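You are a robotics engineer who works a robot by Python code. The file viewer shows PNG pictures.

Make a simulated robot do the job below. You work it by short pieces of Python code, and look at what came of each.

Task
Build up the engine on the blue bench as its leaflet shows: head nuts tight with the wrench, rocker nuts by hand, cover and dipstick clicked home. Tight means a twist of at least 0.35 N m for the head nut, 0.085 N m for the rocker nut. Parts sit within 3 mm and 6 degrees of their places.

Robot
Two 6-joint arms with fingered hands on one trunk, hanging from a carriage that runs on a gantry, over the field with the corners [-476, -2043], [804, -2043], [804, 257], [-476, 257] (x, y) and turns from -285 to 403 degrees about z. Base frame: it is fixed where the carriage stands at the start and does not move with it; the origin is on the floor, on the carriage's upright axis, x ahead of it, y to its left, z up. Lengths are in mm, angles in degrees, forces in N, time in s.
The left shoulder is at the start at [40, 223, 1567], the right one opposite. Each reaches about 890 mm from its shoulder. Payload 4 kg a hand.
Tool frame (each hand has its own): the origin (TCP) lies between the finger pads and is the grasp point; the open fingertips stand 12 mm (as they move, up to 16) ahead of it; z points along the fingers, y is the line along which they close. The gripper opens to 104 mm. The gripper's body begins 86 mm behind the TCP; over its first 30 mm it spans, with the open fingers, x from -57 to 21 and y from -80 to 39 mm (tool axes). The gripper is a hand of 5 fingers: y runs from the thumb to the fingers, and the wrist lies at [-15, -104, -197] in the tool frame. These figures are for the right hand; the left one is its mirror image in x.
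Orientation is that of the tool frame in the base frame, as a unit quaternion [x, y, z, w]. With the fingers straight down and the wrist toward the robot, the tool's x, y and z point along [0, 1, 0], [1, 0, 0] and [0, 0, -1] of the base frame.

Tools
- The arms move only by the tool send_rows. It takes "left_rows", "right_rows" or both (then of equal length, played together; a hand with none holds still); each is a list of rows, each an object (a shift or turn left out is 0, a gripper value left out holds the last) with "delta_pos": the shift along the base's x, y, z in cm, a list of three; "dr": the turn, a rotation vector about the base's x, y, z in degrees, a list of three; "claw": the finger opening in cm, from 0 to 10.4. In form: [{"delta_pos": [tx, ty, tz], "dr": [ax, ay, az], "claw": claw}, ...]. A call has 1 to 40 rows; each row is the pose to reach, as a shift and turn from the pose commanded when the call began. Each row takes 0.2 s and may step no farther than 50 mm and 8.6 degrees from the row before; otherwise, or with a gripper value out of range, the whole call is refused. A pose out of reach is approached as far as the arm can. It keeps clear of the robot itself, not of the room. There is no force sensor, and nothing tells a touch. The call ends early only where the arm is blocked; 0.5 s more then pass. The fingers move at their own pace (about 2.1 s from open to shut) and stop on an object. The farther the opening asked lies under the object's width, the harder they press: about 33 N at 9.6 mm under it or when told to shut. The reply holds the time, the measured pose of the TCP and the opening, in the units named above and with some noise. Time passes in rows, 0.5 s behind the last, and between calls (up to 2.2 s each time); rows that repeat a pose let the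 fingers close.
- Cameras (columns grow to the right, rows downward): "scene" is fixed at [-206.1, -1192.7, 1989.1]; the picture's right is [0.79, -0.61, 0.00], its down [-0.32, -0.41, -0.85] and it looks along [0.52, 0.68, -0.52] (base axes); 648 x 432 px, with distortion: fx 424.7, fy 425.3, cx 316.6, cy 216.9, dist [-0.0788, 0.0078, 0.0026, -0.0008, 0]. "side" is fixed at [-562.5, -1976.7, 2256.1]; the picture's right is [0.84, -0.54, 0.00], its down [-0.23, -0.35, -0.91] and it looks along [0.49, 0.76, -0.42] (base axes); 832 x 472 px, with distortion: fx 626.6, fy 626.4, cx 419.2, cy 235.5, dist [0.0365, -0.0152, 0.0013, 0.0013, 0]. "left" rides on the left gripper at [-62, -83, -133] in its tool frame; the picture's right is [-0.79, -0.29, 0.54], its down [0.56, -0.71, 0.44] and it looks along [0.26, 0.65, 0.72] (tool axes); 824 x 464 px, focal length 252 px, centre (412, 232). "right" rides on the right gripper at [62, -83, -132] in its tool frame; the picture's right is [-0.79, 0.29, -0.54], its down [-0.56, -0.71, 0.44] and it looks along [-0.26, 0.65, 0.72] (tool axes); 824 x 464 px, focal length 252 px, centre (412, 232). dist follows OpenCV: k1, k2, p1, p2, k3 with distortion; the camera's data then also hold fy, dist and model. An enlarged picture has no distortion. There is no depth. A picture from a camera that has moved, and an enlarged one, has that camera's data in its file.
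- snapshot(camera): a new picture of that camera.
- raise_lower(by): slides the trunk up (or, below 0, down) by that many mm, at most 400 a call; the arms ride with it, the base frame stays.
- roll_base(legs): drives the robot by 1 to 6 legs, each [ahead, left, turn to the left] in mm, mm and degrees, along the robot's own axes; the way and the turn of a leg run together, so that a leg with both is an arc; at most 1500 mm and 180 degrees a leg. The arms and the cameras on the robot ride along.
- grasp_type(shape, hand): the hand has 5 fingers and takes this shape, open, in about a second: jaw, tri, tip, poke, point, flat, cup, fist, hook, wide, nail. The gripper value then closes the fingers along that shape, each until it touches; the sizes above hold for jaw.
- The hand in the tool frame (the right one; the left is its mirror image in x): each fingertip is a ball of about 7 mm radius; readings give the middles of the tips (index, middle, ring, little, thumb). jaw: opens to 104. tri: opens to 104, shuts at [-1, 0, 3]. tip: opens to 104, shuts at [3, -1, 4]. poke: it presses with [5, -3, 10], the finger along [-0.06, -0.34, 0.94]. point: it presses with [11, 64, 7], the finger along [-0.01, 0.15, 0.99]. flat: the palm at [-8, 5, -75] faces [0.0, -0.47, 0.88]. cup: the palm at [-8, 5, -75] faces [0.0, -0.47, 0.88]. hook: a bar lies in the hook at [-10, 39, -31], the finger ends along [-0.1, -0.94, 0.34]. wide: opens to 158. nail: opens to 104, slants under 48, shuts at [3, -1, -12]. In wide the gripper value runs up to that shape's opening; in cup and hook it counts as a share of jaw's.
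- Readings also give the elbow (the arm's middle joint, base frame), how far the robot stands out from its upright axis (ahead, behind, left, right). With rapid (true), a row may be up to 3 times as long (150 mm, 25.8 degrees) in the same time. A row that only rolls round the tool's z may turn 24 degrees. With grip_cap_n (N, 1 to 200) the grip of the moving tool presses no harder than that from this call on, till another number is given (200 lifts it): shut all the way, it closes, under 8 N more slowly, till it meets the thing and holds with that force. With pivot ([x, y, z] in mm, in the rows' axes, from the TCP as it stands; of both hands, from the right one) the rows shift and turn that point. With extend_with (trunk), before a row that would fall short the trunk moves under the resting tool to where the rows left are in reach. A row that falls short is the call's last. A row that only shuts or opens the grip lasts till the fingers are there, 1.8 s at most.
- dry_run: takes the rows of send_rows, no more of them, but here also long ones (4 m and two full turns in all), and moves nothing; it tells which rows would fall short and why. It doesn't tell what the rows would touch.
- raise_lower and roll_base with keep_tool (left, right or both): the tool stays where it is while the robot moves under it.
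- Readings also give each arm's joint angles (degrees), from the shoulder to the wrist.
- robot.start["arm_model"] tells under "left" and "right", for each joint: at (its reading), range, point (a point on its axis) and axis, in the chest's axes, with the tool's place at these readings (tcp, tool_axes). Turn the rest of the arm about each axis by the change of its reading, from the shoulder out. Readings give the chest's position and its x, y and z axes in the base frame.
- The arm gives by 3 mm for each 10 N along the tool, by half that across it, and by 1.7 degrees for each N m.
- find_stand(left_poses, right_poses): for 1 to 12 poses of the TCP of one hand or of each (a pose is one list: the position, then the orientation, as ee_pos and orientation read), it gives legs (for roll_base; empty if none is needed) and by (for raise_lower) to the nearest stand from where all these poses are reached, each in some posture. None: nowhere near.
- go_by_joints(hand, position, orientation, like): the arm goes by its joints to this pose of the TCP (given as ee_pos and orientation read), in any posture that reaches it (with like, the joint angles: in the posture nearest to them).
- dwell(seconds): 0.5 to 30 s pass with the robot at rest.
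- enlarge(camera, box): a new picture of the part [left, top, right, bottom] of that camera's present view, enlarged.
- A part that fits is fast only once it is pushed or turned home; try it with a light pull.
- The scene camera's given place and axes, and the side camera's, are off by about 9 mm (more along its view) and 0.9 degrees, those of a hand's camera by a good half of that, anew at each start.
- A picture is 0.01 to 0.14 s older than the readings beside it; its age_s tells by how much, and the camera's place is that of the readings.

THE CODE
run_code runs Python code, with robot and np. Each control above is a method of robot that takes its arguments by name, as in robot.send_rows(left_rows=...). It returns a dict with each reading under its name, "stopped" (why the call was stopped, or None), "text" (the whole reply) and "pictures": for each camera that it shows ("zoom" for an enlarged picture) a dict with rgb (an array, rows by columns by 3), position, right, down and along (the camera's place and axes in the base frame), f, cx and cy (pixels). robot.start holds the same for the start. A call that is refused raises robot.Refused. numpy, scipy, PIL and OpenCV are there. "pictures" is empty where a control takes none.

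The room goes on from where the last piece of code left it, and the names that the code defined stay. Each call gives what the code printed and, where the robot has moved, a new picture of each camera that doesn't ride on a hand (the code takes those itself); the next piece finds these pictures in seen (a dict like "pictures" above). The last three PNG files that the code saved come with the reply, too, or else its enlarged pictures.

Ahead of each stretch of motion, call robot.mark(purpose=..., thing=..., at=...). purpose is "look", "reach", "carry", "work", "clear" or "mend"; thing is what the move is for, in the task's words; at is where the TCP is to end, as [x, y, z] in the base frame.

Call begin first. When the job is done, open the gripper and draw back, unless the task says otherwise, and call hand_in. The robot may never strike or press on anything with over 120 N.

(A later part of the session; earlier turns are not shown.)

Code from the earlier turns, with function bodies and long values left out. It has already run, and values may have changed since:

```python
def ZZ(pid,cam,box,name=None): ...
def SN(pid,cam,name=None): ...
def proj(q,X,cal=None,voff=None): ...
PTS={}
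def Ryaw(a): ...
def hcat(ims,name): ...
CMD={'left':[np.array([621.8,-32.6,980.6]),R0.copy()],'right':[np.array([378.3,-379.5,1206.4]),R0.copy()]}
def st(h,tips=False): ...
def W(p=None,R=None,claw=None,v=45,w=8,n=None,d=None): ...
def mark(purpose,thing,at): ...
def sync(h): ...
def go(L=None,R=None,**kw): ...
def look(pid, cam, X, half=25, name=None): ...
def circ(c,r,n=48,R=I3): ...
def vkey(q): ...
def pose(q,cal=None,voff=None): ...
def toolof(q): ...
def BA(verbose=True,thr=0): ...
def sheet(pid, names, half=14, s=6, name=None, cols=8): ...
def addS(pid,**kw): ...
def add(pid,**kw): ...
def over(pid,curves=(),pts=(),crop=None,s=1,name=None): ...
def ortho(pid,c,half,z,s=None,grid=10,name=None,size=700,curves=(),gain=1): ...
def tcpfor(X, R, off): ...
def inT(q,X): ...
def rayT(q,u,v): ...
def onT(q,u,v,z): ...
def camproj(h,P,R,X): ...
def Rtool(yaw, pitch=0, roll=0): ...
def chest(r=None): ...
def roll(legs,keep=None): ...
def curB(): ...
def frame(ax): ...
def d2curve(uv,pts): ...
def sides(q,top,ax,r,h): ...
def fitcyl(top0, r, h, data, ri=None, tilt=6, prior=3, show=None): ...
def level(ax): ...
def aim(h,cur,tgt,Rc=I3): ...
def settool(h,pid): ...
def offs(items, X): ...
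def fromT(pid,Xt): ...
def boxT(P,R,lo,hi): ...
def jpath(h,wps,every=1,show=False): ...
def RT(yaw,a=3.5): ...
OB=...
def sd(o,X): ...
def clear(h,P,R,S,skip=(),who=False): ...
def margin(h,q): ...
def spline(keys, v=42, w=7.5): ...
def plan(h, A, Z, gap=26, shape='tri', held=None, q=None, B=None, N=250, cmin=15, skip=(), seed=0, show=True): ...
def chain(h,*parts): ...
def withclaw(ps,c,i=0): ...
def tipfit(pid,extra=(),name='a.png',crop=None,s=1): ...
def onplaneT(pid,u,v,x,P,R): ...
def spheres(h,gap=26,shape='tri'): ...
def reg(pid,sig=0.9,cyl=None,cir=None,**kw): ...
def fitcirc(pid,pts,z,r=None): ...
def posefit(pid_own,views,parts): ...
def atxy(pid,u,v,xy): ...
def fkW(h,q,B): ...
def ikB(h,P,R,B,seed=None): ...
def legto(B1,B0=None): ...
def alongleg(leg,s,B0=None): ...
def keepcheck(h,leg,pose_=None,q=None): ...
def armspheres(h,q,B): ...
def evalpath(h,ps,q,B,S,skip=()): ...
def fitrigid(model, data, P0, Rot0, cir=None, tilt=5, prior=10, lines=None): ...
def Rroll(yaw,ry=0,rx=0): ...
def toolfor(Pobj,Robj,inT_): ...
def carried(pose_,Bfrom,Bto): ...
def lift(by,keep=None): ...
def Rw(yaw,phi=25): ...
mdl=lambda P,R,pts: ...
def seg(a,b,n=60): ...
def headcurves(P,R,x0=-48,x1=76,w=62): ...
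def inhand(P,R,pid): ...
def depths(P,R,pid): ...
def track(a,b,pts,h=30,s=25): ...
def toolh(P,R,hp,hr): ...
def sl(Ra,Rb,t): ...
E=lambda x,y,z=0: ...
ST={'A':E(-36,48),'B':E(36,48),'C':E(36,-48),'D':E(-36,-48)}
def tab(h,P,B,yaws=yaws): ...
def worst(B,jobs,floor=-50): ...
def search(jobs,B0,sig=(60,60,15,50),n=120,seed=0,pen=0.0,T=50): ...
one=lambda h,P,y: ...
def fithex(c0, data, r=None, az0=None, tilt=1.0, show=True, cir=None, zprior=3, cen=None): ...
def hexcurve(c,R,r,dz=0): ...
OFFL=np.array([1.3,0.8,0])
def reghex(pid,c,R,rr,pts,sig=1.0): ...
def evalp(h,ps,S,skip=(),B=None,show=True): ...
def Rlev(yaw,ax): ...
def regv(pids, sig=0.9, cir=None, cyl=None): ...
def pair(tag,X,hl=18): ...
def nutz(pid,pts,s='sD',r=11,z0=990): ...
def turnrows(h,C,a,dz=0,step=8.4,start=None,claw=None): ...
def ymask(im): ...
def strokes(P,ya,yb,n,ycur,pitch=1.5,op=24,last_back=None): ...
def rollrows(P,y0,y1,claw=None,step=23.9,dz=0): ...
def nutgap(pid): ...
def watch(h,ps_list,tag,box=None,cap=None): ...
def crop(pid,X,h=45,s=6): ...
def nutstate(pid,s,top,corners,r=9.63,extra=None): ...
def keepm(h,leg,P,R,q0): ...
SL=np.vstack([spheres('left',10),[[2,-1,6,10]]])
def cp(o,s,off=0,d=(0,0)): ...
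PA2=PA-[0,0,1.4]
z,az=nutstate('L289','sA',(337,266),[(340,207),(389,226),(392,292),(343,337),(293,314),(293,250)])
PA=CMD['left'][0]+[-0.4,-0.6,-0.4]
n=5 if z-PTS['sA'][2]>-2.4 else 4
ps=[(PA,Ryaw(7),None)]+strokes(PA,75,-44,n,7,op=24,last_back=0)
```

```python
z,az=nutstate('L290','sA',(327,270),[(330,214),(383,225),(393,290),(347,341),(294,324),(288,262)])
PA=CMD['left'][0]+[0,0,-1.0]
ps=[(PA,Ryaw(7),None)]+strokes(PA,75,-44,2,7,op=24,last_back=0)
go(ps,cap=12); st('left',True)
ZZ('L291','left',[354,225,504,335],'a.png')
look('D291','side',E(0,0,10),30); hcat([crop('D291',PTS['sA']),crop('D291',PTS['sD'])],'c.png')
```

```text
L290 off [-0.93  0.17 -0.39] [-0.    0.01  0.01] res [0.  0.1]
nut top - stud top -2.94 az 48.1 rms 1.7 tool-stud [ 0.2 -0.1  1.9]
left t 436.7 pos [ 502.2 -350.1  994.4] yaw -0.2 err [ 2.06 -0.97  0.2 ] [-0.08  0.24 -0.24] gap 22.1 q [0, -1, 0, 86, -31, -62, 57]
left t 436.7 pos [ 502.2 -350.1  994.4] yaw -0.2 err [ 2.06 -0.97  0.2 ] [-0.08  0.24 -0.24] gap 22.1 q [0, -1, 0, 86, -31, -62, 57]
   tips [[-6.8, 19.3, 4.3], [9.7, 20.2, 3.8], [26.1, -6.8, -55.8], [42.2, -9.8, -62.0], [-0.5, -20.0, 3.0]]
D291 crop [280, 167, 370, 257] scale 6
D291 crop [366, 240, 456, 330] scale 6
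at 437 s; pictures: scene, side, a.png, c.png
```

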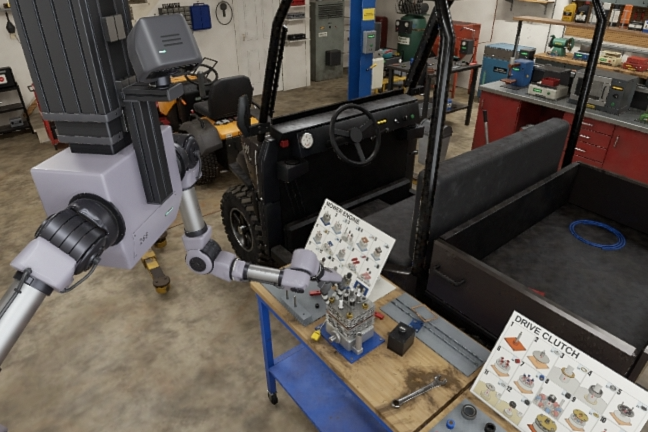

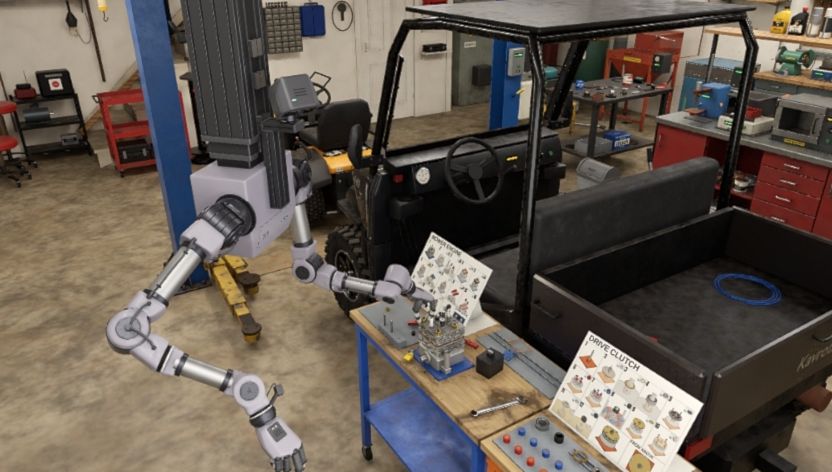

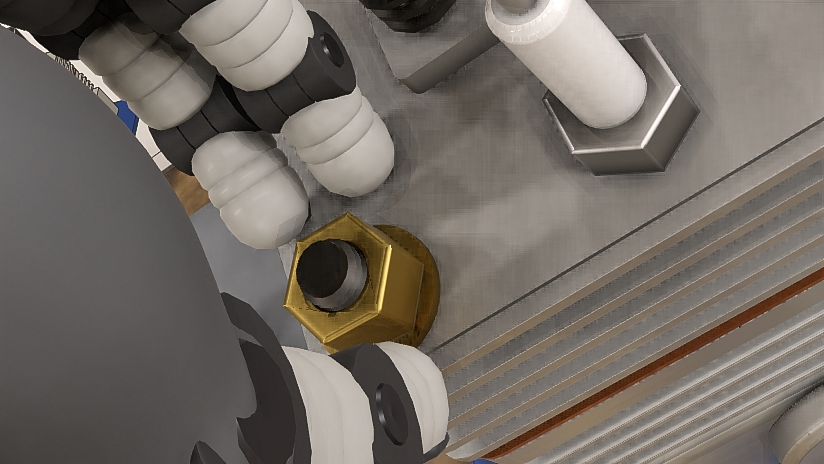

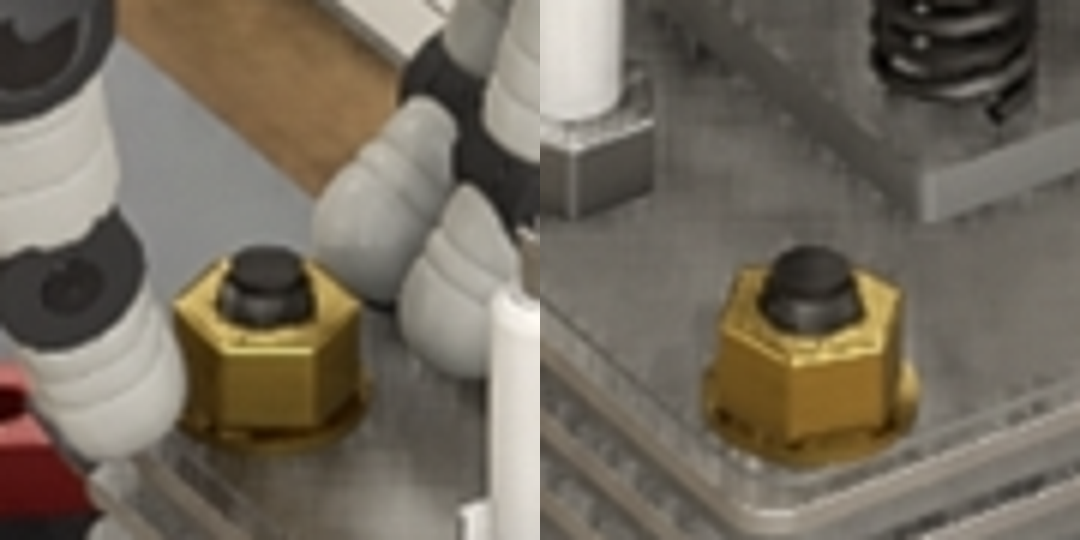

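```python
z,az=nutstate('L291','sA',(322,268),[(348,210),(392,245),(382,314),(327,343),(284,305),(296,241)])
PA=CMD['left'][0]+[-0.5,0,-0.3]
ps=[(PA,Ryaw(7),None)]+strokes(PA,75,-44,1,7,op=24,last_back=0)
go(ps,cap=12); st('left',True)
ZZ('L292','left',[354,225,504,335],'a.png')
look('D292','side',E(0,0,10),30); hcat([crop('D292',PTS['sA']),crop('D292',PTS['sD'])],'c.png')
```

```text
L291 off [-0.25 -0.01 -0.15] [-0.    0.01  0.  ] res [0. 0.]
nut top - stud top -4.01 az 27.4 rms 1.7 tool-stud [0.8 0.3 0.7]
left t 441.1 pos [ 500.3 -349.8  993.1] yaw 0.0 err [ 0.66 -0.67 -0.8 ] [0.   0.16 0.  ] gap 23.6 q [0, -1, 0, 86, -31, -62, 57]
left t 441.1 pos [ 500.3 -349.8  993.1] yaw 0.0 err [ 0.66 -0.67 -0.8 ] [0.   0.16 0.  ] gap 23.6 q [0, -1, 0, 86, -31, -62, 57]
   tips [[-6.8, 19.3, 4.3], [9.7, 20.2, 3.8], [26.1, -6.8, -55.8], [42.2, -9.8, -62.0], [-0.5, -20.0, 3.0]]
D292 crop [280, 167, 370, 257] scale 6
D292 crop [366, 240, 456, 330] scale 6
at 441 s; pictures: scene, side, a.png, c.png
```

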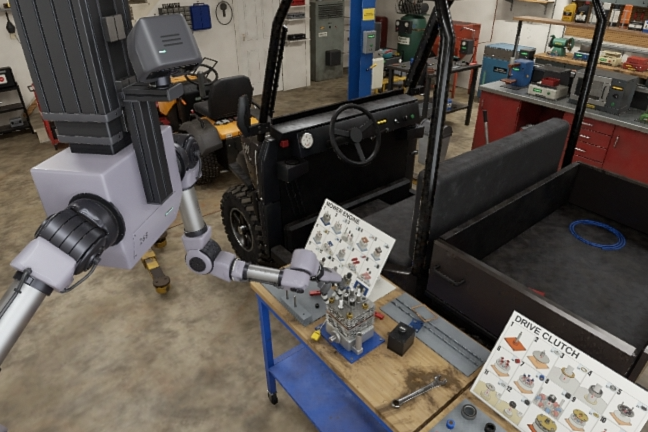

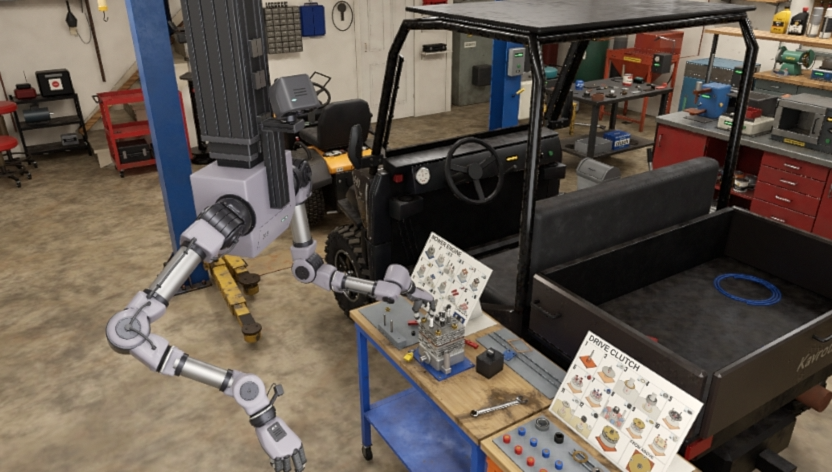

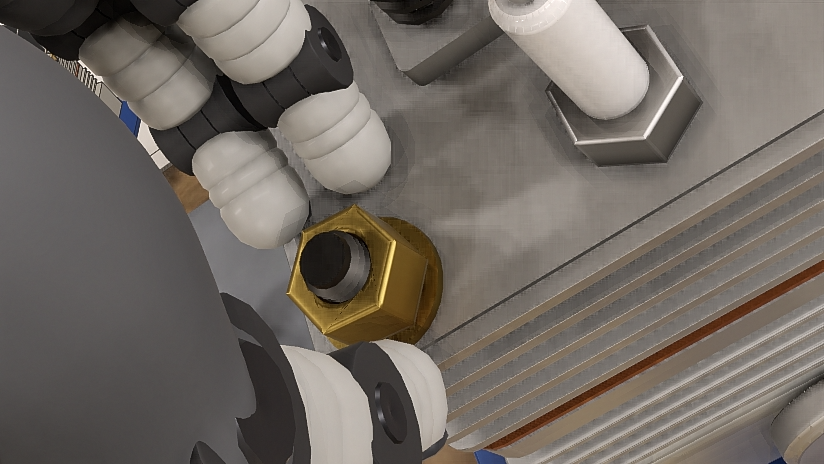

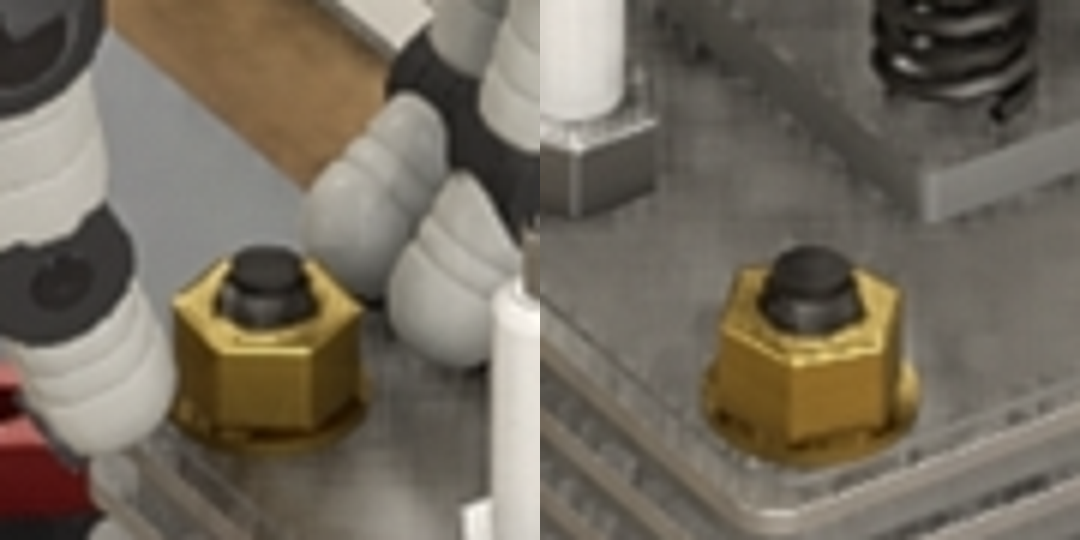

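```python
OB['nA']=('c',tuple(E(-36,48,0)),tuple(E(-36,48,5)),10.5)
N2=PTS['N2'].copy(); N2[2]=837.4; Rn=RT(53); Pn=N2-Rn@OFFL
sync('left'); P0=CMD['left'][0].copy(); R0l=CMD['left'][1].copy()
keys=[(P0,R0l),(P0+[0,3,28],R0l),(np.array([510,-280,1030.]),RT(14)),(np.array([535,-110,975.]),RT(40)),(Pn+[0,-3,55],Rn),(Pn+[0,0,22],Rn)]
ps=withclaw(spline(keys),28); evalp('left',ps,spheres('left',28),skip=('sA','nA'),show=False)
mark('reach','head nut',Pn.tolist())
go(ps,cap=12); st('left',True)
ZZ('L293','left',[354,225,504,335],'a.png')
```

```text
min margin 11.8 max step 14 min clear 20.3
left t 444.0 pos [551.1   1.2 859.6] yaw 52.9 err [0.06 0.88 0.25] [ 0.03  0.08 -0.08] gap 26.4 q [-8, 23, 0, 52, -20, -54, 116]
left t 444.0 pos [551.1   1.2 859.6] yaw 52.9 err [0.06 0.88 0.25] [ 0.03  0.08 -0.08] gap 26.4 q [-8, 23, 0, 52, -20, -54, 116]
   tips [[-7.5, 20.9, 3.6], [10.2, 21.4, 4.3], [26.1, -6.8, -55.8], [42.2, -9.8, -62.0], [-0.2, -22.0, 3.3]]
at 444 s; pictures: scene, side, a.png
```

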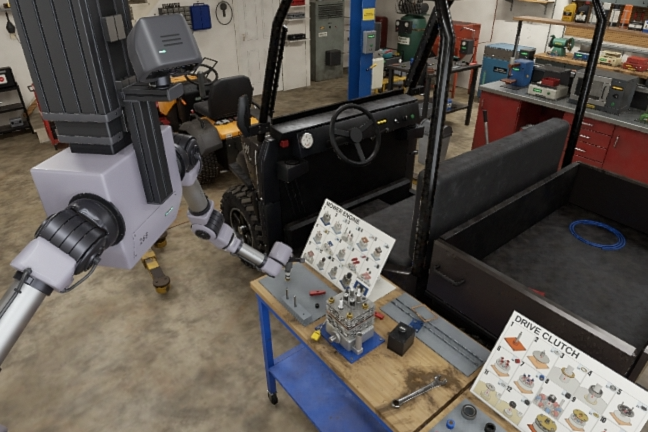

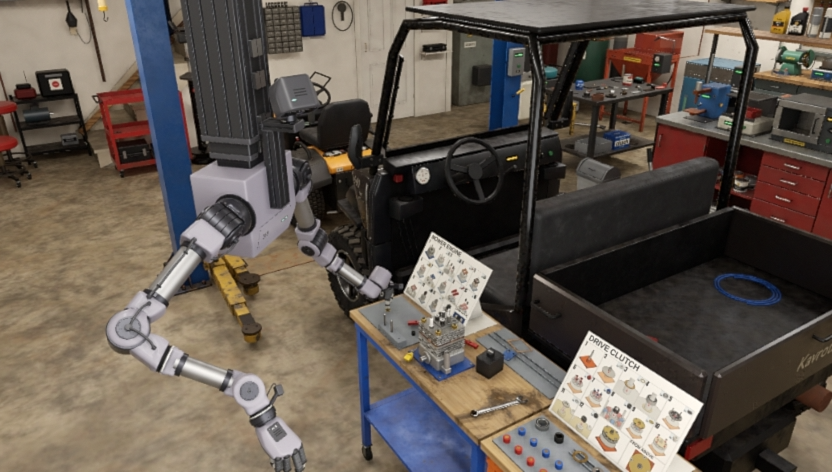

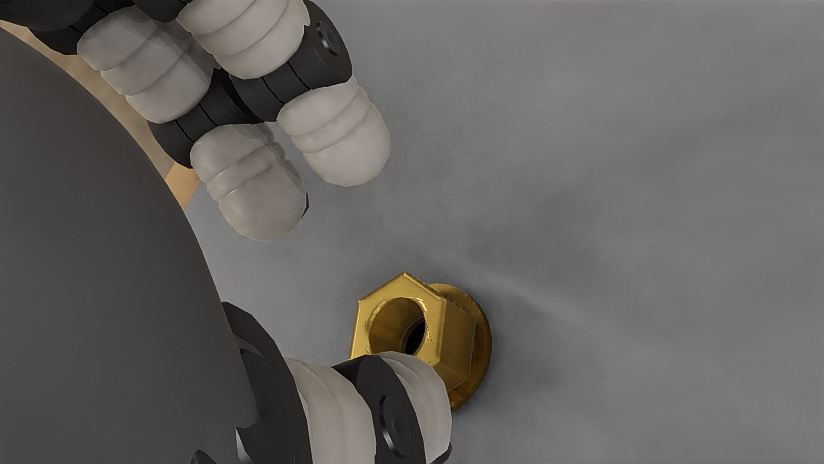

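```python
cN,RN,rN=fithex(N2,{'L293':[(405,271),(447,298),(440,362),(358,301)]},r=9.63,tilt=.3,zprior=.4)
p,R=toolof('L293'); print(p,R.T@(cN-p)); settool('left','L293')
Pn=cN+[0,0,0.8]-Rn@OFFL
go([W(Pn+[0,0,8],n=1),W(Pn,n=1)]); st('left',True)
ZZ('L294','left',[354,225,504,335]); over('L294',[hexcurve(cN,RN,rN)],name='a.png')
```

```text
centre [549.67   3.17 837.51] az 24.4 up [-0.  -0.1] r 9.63 res [ 0.4  0.4 -0.7  0.4 -0.5 -1.6  1.3  0.3]
[552.29   1.64 860.45] [ 2.98 -1.81 22.87]
left t 444.9 pos [552.6   0.2 839.8] yaw 52.8 err [ 2.37 -1.55  1.54] [ 0.03  0.08 -0.23] gap 26.9 q [-4, 22, 0, 42, -24, -49, 118]
left t 444.9 pos [552.6   0.2 839.8] yaw 52.8 err [ 2.37 -1.55  1.54] [ 0.03  0.08 -0.23] gap 26.9 q [-4, 22, 0, 42, -24, -49, 118]
   tips [[-7.5, 20.9, 3.6], [10.2, 21.4, 4.3], [26.1, -6.8, -55.8], [42.2, -9.8, -62.0], [1.2, -21.9, 4.2]]
at 445 s; pictures: scene, side, a.png
```

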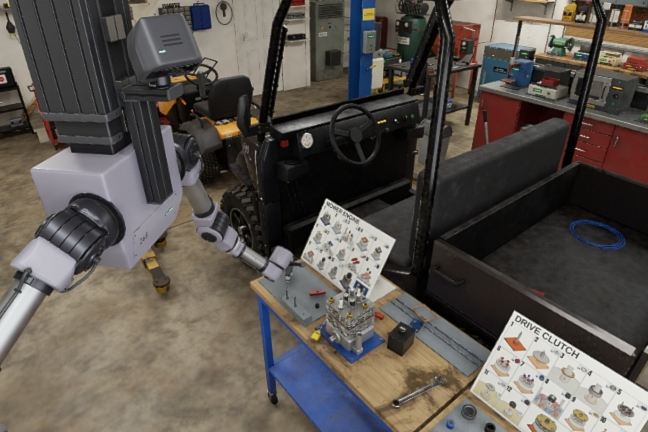

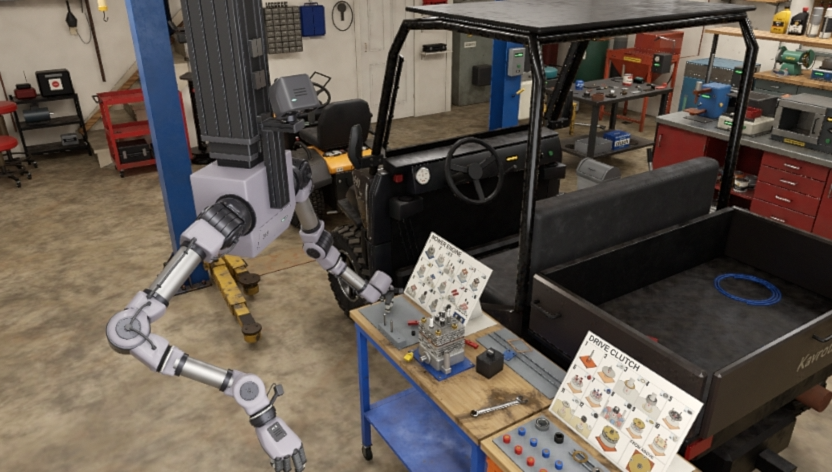

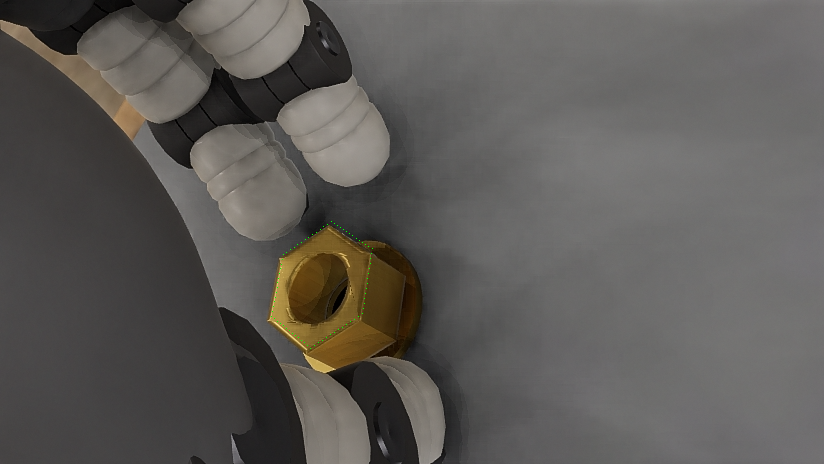

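```python
reghex('L294',cN,RN,rN,[(328,225),(371,252),(360,319),(305,352),(268,321),(279,259)])
p,R=toolof('L294'); print(p,Pn,R.T@(cN-p)); settool('left','L294')
d=Pn-p; d[2]=0.3
go([W(d=d,n=1),W(claw=0,n=1),W(n=1)],cap=12); st('left',True)
mark('carry','head nut',(ST['B']+[0,0,18]).tolist())
go([W(d=[0,0,8],n=1),W(d=[0,0,22],n=1)]); st('left',True)
ZZ('L295','left',[354,225,504,335],'a.png')
```

```text
L294 off [ 0.75  0.18 -0.3 ] res [ 0.   0.2 -1.1  0.3 -0.3 -0.5  0.9  0.2  0.1 -0.3  0.4 -0.1]
[552.65   1.08 838.94] [550.23   1.75 838.26] [ 3.63 -0.22  1.43]
left t 447.0 pos [548.5   1.1 839.5] yaw 53.0 err [-1.73 -0.65  0.26] [ 0.32 -0.14  0.02] gap 9.9 q [-4, 22, 0, 42, -24, -49, 119]
left t 447.0 pos [548.5   1.1 839.5] yaw 53.0 err [-1.73 -0.65  0.26] [ 0.32 -0.14  0.02] gap 9.9 q [-4, 22, 0, 42, -24, -49, 119]
   tips [[-5.8, 10.3, 3.4], [10.0, 12.1, 5.1], [26.9, -5.7, -64.5], [42.7, -9.2, -67.4], [-1.3, -14.5, 2.7]]
left t 447.9 pos [546.4  -1.  866.9] yaw 53.0 err [-3.83 -2.75 -2.34] [ 0.17 -0.22  0.02] gap 9.3 q [-10, 24, 0, 55, -20, -57, 116]
left t 447.9 pos [546.4  -1.  866.9] yaw 53.0 err [-3.83 -2.75 -2.34] [ 0.17 -0.22  0.02] gap 9.3 q [-10, 24, 0, 55, -20, -57, 116]
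   tips [[-5.8, 10.3, 3.4], [10.0, 12.1, 5.1], [27.1, -4.0, -66.4], [42.2, -7.7, -70.4], [0.0, -13.3, 2.8]]
at 448 s; pictures: scene, side, a.png
```

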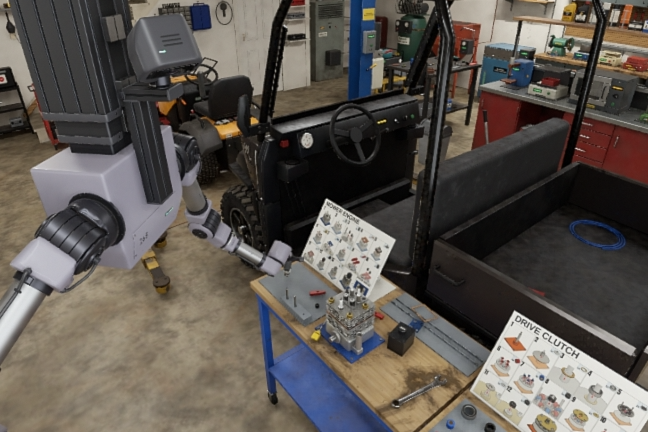

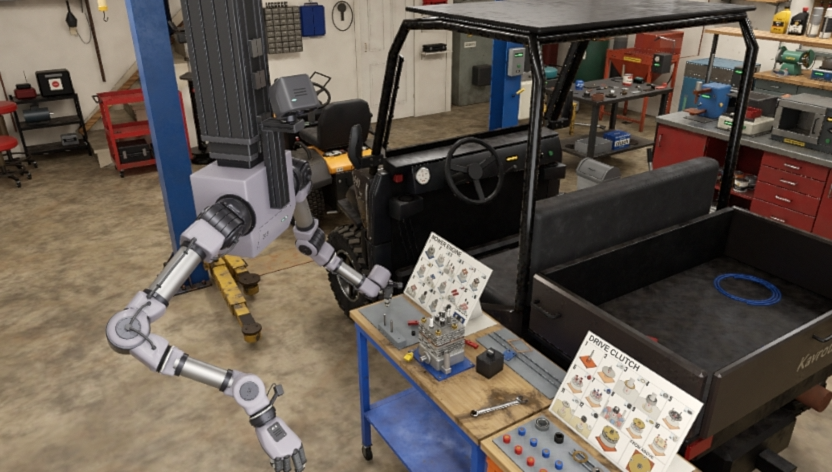

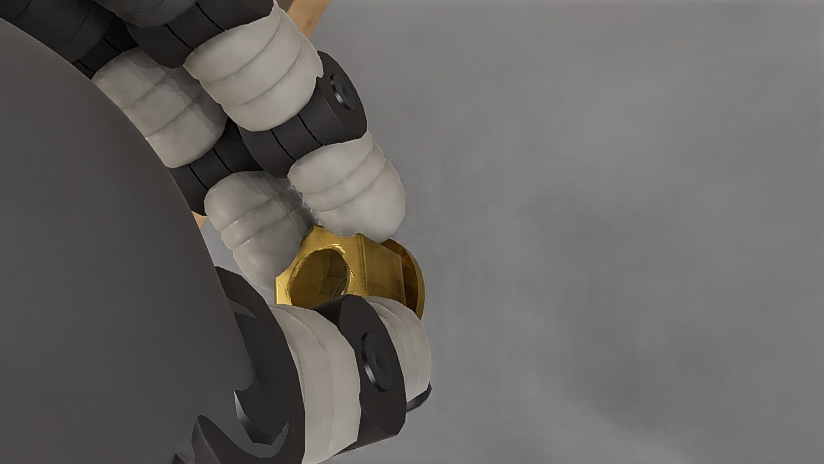

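```python
nT=np.array([2.9,-1.0,0.4]); nA=np.array([0.02,0.085,-1])
Rd=Rlev(15,nA); Pd=np.array([*PTS['sB'][:2],996.3+11.5+8])-Rd@nT
sync('left'); P0=CMD['left'][0].copy(); R0l=CMD['left'][1].copy()
keys=[(P0,R0l),(P0+[1,-15,50],RT(50)),(np.array([560,-150,1000.]),RT(34)),(np.array([572,-280,1032.]),RT(19)),(Pd+[0,18,10],Rd)]
ps=spline(keys)+[(Pd,Rd,None)]; evalp('left',ps,SL,show=False)
go(ps); st('left',True)
ZZ('L296','left',[354,225,504,335],'a.png'); SN('L297','left','b.png')
look('S296','scene',PTS['sB']+[0,0,8],30); look('D296','side',PTS['sB']+[0,0,8],30)
hcat([crop('S296',PTS['sB']+[0,0,10],30,10),crop('D296',PTS['sB']+[0,0,10],30,10)],'c.png')
```

```text
min margin 16.7 max step 14 min clear 4.2
left t 450.6 pos [ 570.5 -351.9 1014.9] yaw 15.1 err [-4.16  0.83 -1.33] [0.27 0.49 0.23] gap 9.6 q [11, 2, 0, 73, -38, -69, 72]
left t 450.6 pos [ 570.5 -351.9 1014.9] yaw 15.1 err [-4.16  0.83 -1.33] [0.27 0.49 0.23] gap 9.6 q [11, 2, 0, 73, -38, -69, 72]
   tips [[-5.8, 9.2, 3.7], [9.9, 11.1, 4.2], [27.1, -4.0, -66.4], [42.3, -6.4, -70.3], [0.5, -14.1, 2.5]]
S296 crop [293, 184, 353, 244] scale 10
D296 crop [384, 205, 444, 265] scale 10
at 451 s; pictures: scene, side, a.png, b.png, c.png
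```

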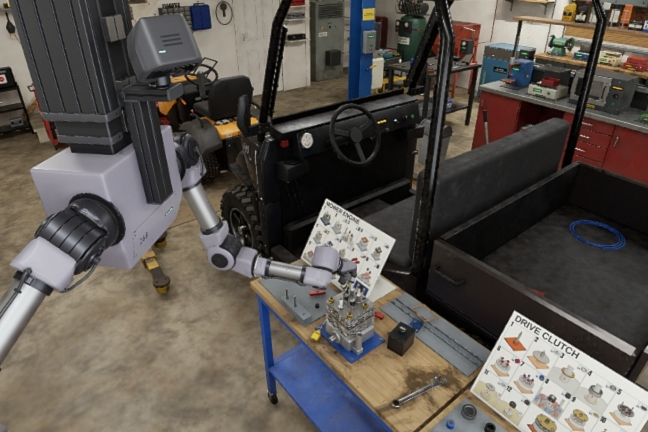

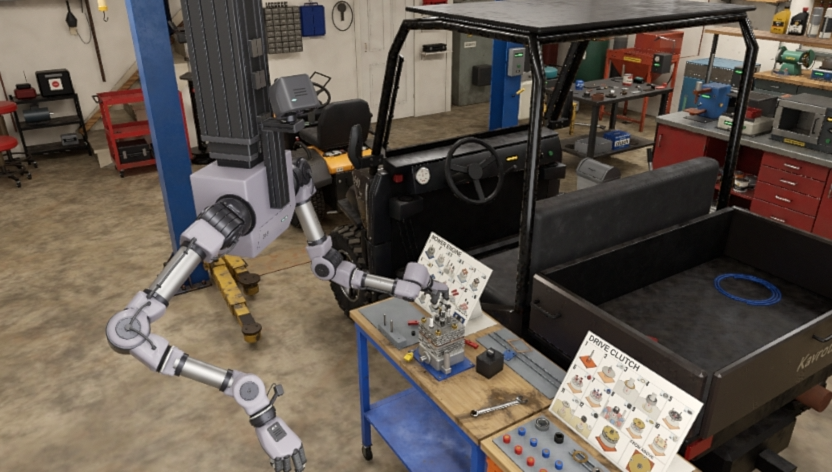

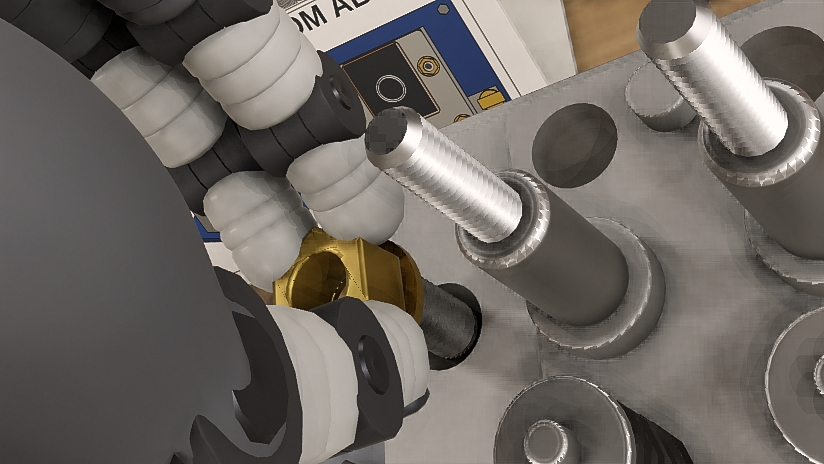

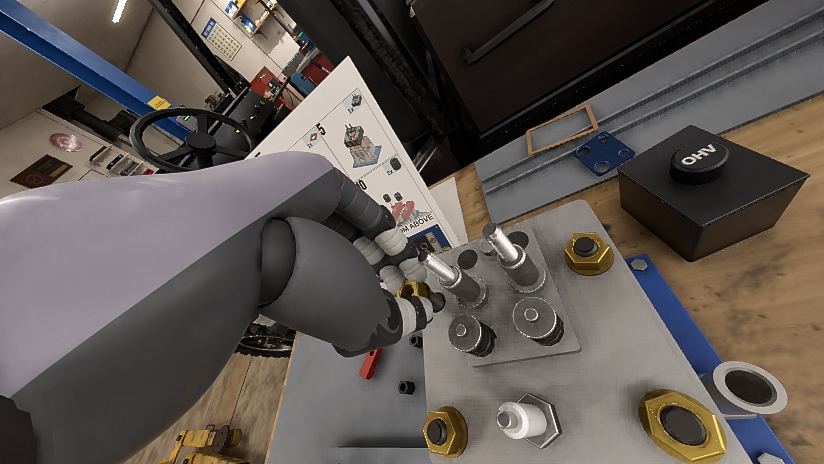

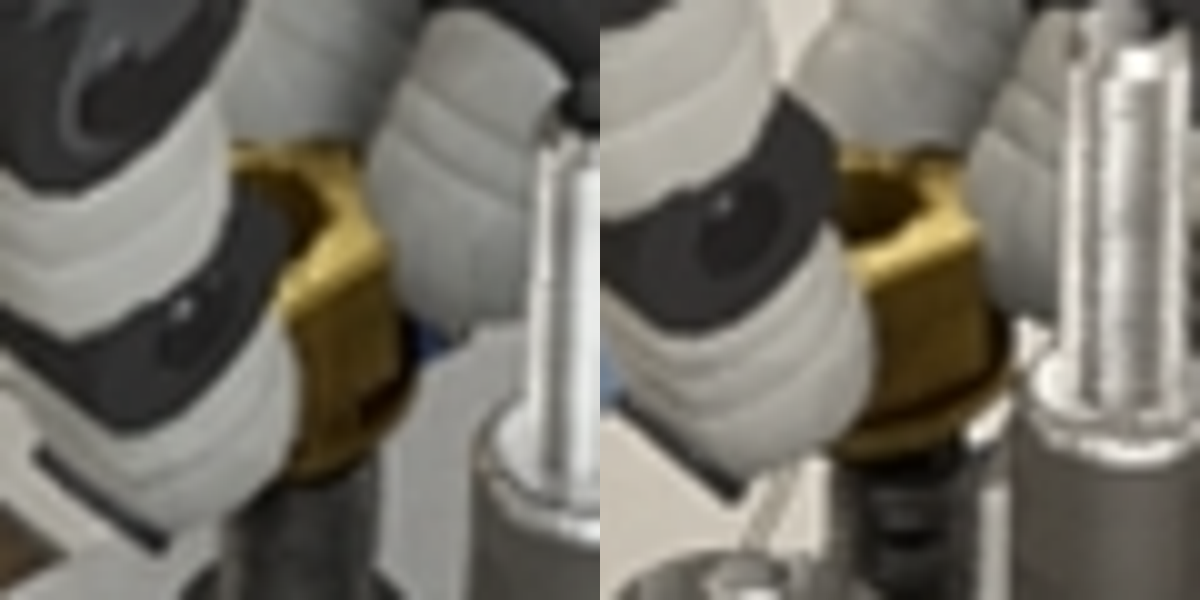

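```python
ZZ('L298','left',[400,375,560,464],'a.png'); ZZ('L299','left',[550,215,710,305],'b.png'); ZZ('L300','left',[630,365,800,464],'c.png')
ZZ('L301','left',[505,92,665,182]); ZZ('L302','left',[595,115,824,265])
```

```text
at 451 s; pictures: a.png, b.png, c.png
```

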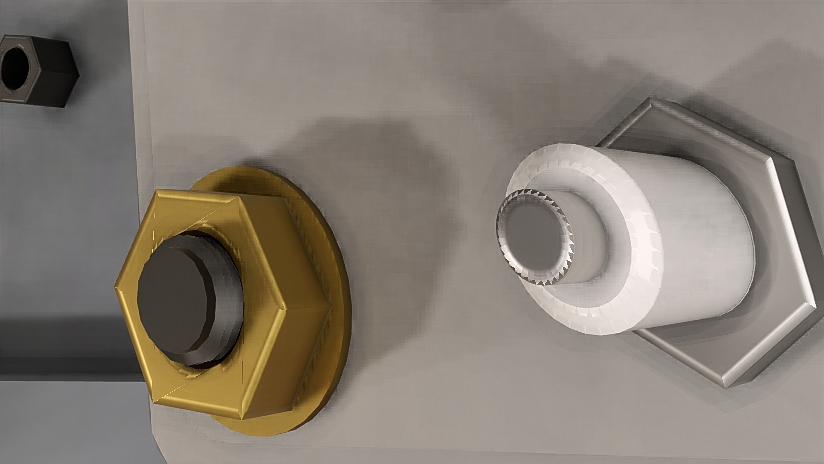

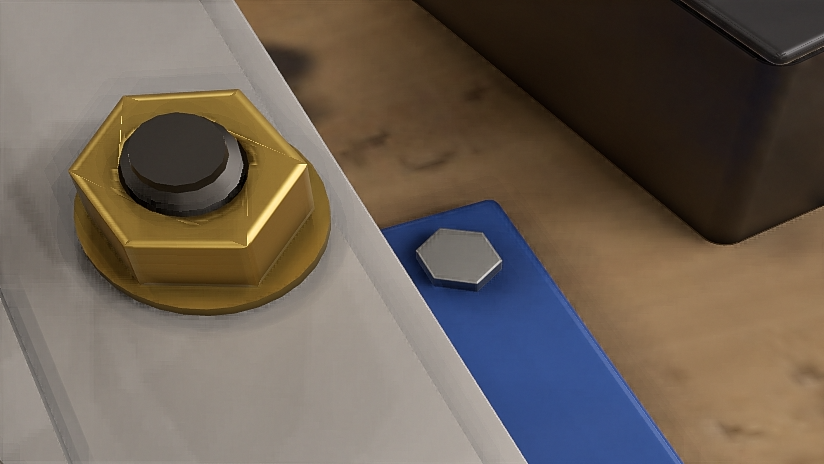

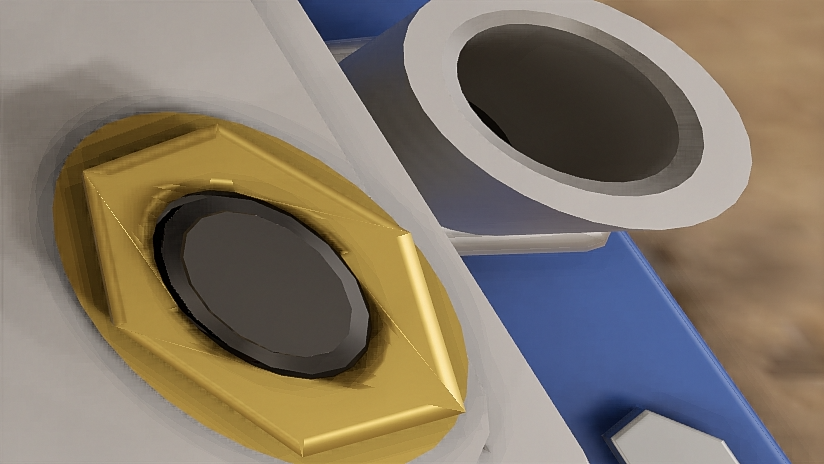

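```python
add('L298',sA=(172,299)); add('L299',sC=(178,149),bBR=(459,257)); add('L300',sD=(268,284),tube=(577,102))
regv(['L298','L299','L300','L296'],cyl={'L296':[(PTS['sB'],4.75,[(428,282),(455,296),(432,352),(445,359)])]})
dD=np.array([414.5,0])-proj('D296',PTS['sB']-[0,0,8]); dS=np.array([323.25,0])-proj('S296',PTS['sB']-[0,0,8]); dD[1]=-0.4; dS[1]=-0.5; print(dD,dS)
fD=cp((384,205),10,600,dD); fS=cp((293,184),10,0,dS)
p,R=toolof('L296'); print(p)
c,Rh,rr=fithex(p+R@nT,{'L296':[(368,298)],'D296':[fD(980,228),fD(868,287)],'S296':[fS(390,250),fS(287,325)]},r=9.63,az0=3,tilt=6,cir={'L296':[(-11.3,11,[(394,244),(417,270),(424,300)]),(0,5.4,[(318,251),(288,285),(346,265),(341,292)])],'D296':[(-11.3,11,[fD(850,462),fD(930,447),fD(990,400)])],'S296':[(-11.3,11,[fS(300,482),fS(370,450),fS(412,390)])]})
print('in tool',R.T@(c-p),'axis in tool',R.T@Rh[:,2],'bottom',c-11.3*Rh[:,2],'stud',PTS['sB'])
over('L296',[hexcurve(c,Rh,rr),(circ(c-Rh[:,2]*11.3,11,60,Rh),(255,0,0)),(circ(c,5.4,40,Rh),(0,255,255)),(circ(PTS['sB'],4.2,40),(255,255,0))],crop=(250,200,520,410),s=3,name='a.png')
```

```text
L298 off [-0.37  0.78 -1.74] [-0.07 -0.07  0.  ] res [ 0.9  1.   1.5 -3.4  0.3 -3.1 -1.5 -0.2 -0.4  1.6 -0.  -1.5  0.   0. ]
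[ 0.12 -0.4 ] [ 0.55 -0.5 ]
[ 570.98 -350.58 1013.14]
centre [ 568.68 -348.87 1014.46] az 3.8 up [-0.6 -0.5] r 9.63 res [-0.3 -0.1  0.4  0.5 -0.2 -0.1  0.8  0.1  0.1 -0.1  0.2 -0.3  1.1 -0.1  0.4  0.5 -2.4  0.7  0.5 -0.4  0.2 -0.2 -0.6]
in tool [ 2.28 -1.66 -1.4 ] axis in tool [ 0.02  0.07 -1.  ] bottom [ 568.8  -348.77 1003.16] stud [ 572.98 -350.17  996.53]
at 451 s; pictures: a.png
```

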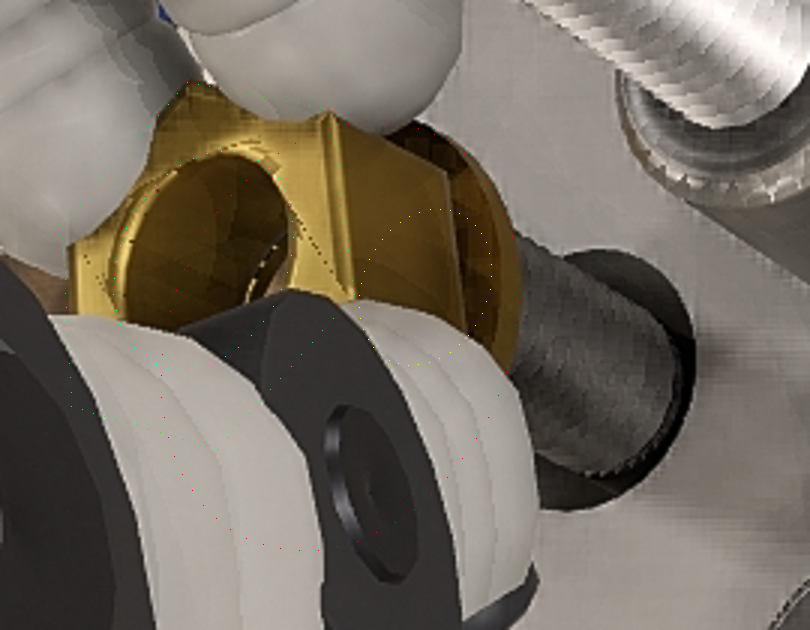

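```python
nT=R.T@(c-p); nT[2]=-0.7; settool('left','L296')
Rd=Rlev(15,nA); Pd=np.array([*PTS['sB'][:2],996.3+11.3])-Rd@nT
go([W(Pd+[0,0,3],Rd,n=2)]); st('left',True)
ZZ('L303','left',[354,225,504,335],'a.png'); ZZ('L304','left',[550,215,710,305],'b.png')
look('S303','scene',PTS['sB']+[0,0,8],30); look('D303','side',PTS['sB']+[0,0,8],30)
hcat([crop('S303',PTS['sB']+[0,0,10],30,10),crop('D303',PTS['sB']+[0,0,10],30,10)],'c.png')
```

```text
left t 451.3 pos [ 577.9 -352.1 1013.8] yaw 15.1 err [ 2.68 -0.18  3.8 ] [0.27 0.49 0.23] gap 9.6 q [12, 2, 0, 71, -38, -68, 72]
left t 451.3 pos [ 577.9 -352.1 1013.8] yaw 15.1 err [ 2.68 -0.18  3.8 ] [0.27 0.49 0.23] gap 9.6 q [12, 2, 0, 71, -38, -68, 72]
   tips [[-5.8, 9.2, 3.7], [9.9, 11.1, 4.2], [27.1, -4.0, -66.4], [42.3, -6.4, -70.3], [0.5, -14.1, 2.5]]
S303 crop [293, 184, 353, 244] scale 10
D303 crop [384, 205, 444, 265] scale 10
at 451 s; pictures: scene, side, a.png, b.png, c.png
```

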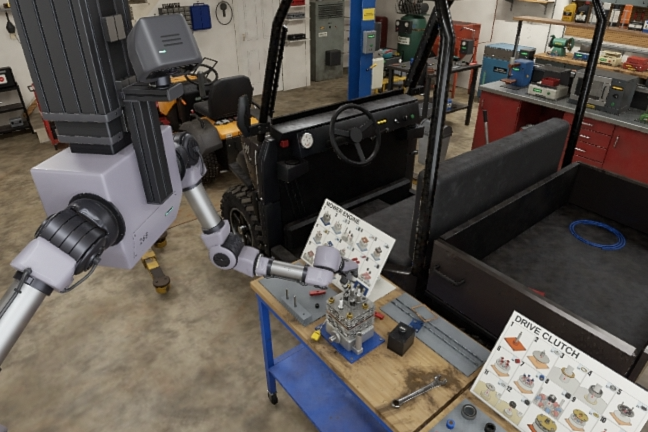

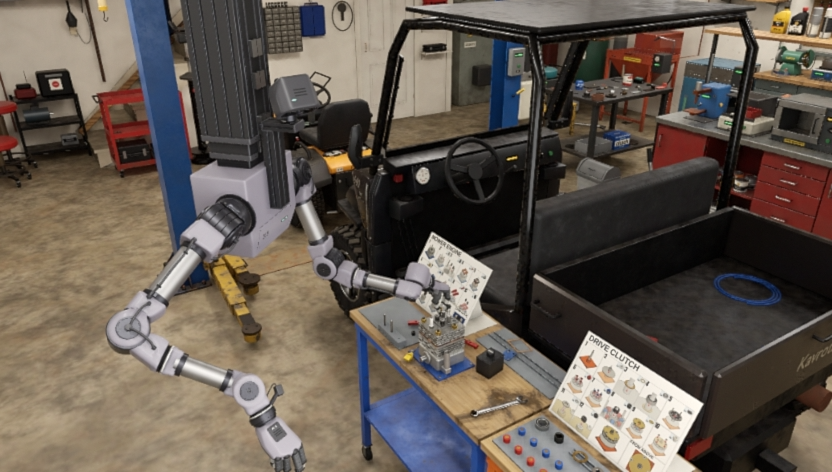

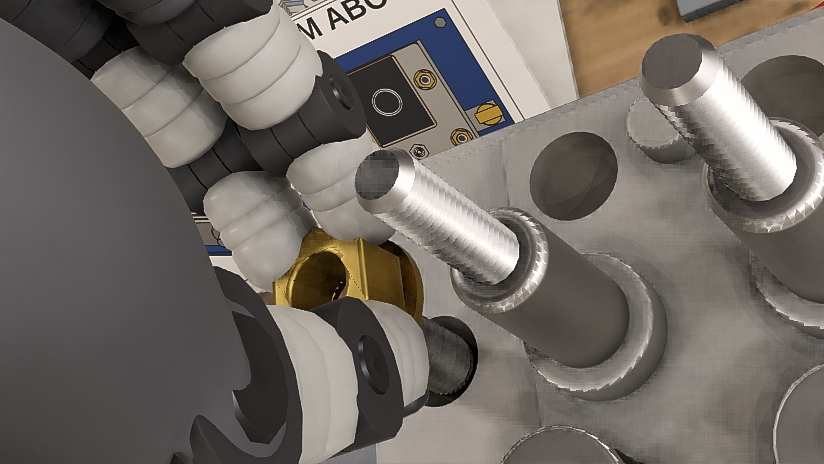

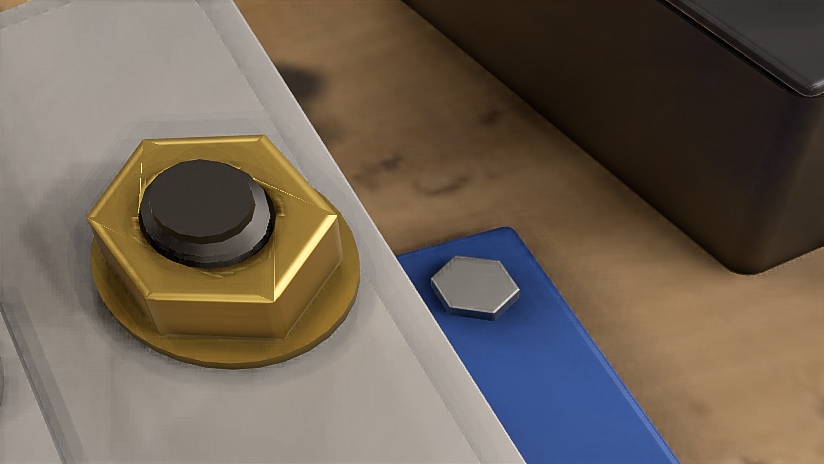

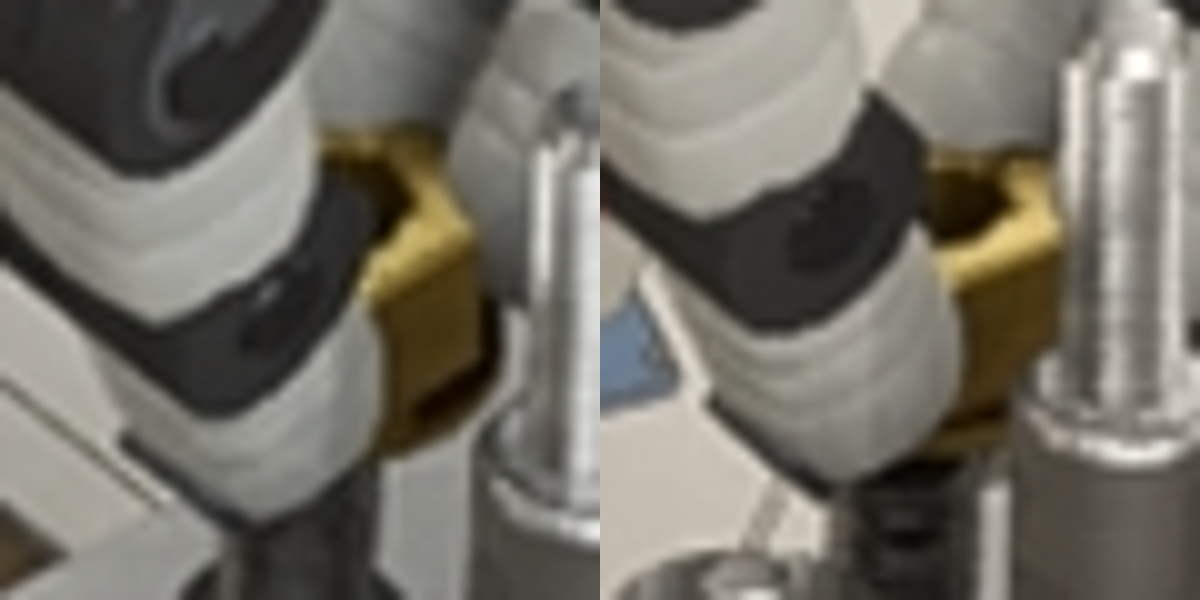

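```python
add('L304',sC=(201,198),bBR=(476,285)); regv(['L304','L303'],cyl={'L303':[(PTS['sB'],4.75,[(428,317),(452,331),(432,390),(443,396)])]})
p,R=toolof('L303'); print(p)
c,Rh,rr=fithex(p+R@nT,{'L303':[(368,298)],'D303':[fD(955,287)],'S303':[fS(475,235),fS(372,310)]},r=9.63,az0=3,tilt=6,cir={'L303':[(-11.3,11,[(394,244),(417,270),(424,300)]),(0,5.4,[(318,251),(288,285),(346,265),(341,292)])],'D303':[(-11.3,11,[fD(930,462),fD(1000,450)])],'S303':[(-11.3,11,[fS(385,462),fS(455,432),fS(497,372)])]})
print('in tool',R.T@(c-p),'axis in tool',R.T@Rh[:,2],'bottom',c-11.3*Rh[:,2],'stud',PTS['sB'])
b=c-11.3*Rh[:,2]; d=PTS['sB']-b; print(d)
go([W(d=[d[0],d[1],d[2]+1.5],n=2)]); st('left',True)
look('S305','scene',PTS['sB']+[0,0,8],30); look('D305','side',PTS['sB']+[0,0,8],30); ZZ('L305','left',[354,225,504,335],'a.png')
hcat([crop('S305',PTS['sB']+[0,0,10],30,10),crop('D305',PTS['sB']+[0,0,10],30,10)],'c.png')
```

```text
L304 off [-1.2   0.71 -0.94] [ 0.06 -0.14  0.06] res [ 0.3  0.4 -0.4 -0.7 -0.9 -0.8  0.6  0.9]
[ 576.99 -351.17 1012.69]
centre [ 576.07 -347.99 1011.69] az 2.8 up [-0.9 -0.6] r 9.63 res [-0.3 -0.2 -0.3 -0.2  0.5 -0.2 -0.3 -0.5  0.1  0.   1.7 -0.1  1.4 -0.1 -2.7  0.9  0.6  0.4  0.2 -0.3]
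in tool [ 3.29 -0.14  1.07] axis in tool [ 0.02  0.06 -1.  ] bottom [ 576.25 -347.88 1000.4 ] stud [ 572.98 -350.17  996.53]
[-3.28 -2.29 -3.87]
left t 452.1 pos [ 574.8 -354.9 1011.7] yaw 15.1 err [ 2.85 -0.69  4.07] [0.27 0.49 0.23] gap 9.6 q [12, 2, 0, 71, -38, -68, 73]
left t 452.1 pos [ 574.8 -354.9 1011.7] yaw 15.1 err [ 2.85 -0.69  4.07] [0.27 0.49 0.23] gap 9.6 q [12, 2, 0, 71, -38, -68, 73]
   tips [[-5.8, 9.2, 3.7], [9.9, 11.1, 4.2], [27.1, -4.0, -66.4], [42.3, -6.4, -70.3], [0.5, -14.1, 2.5]]
S305 crop [293, 184, 353, 244] scale 10
D305 crop [384, 205, 444, 265] scale 10
at 452 s; pictures: scene, side, a.png, c.png
```

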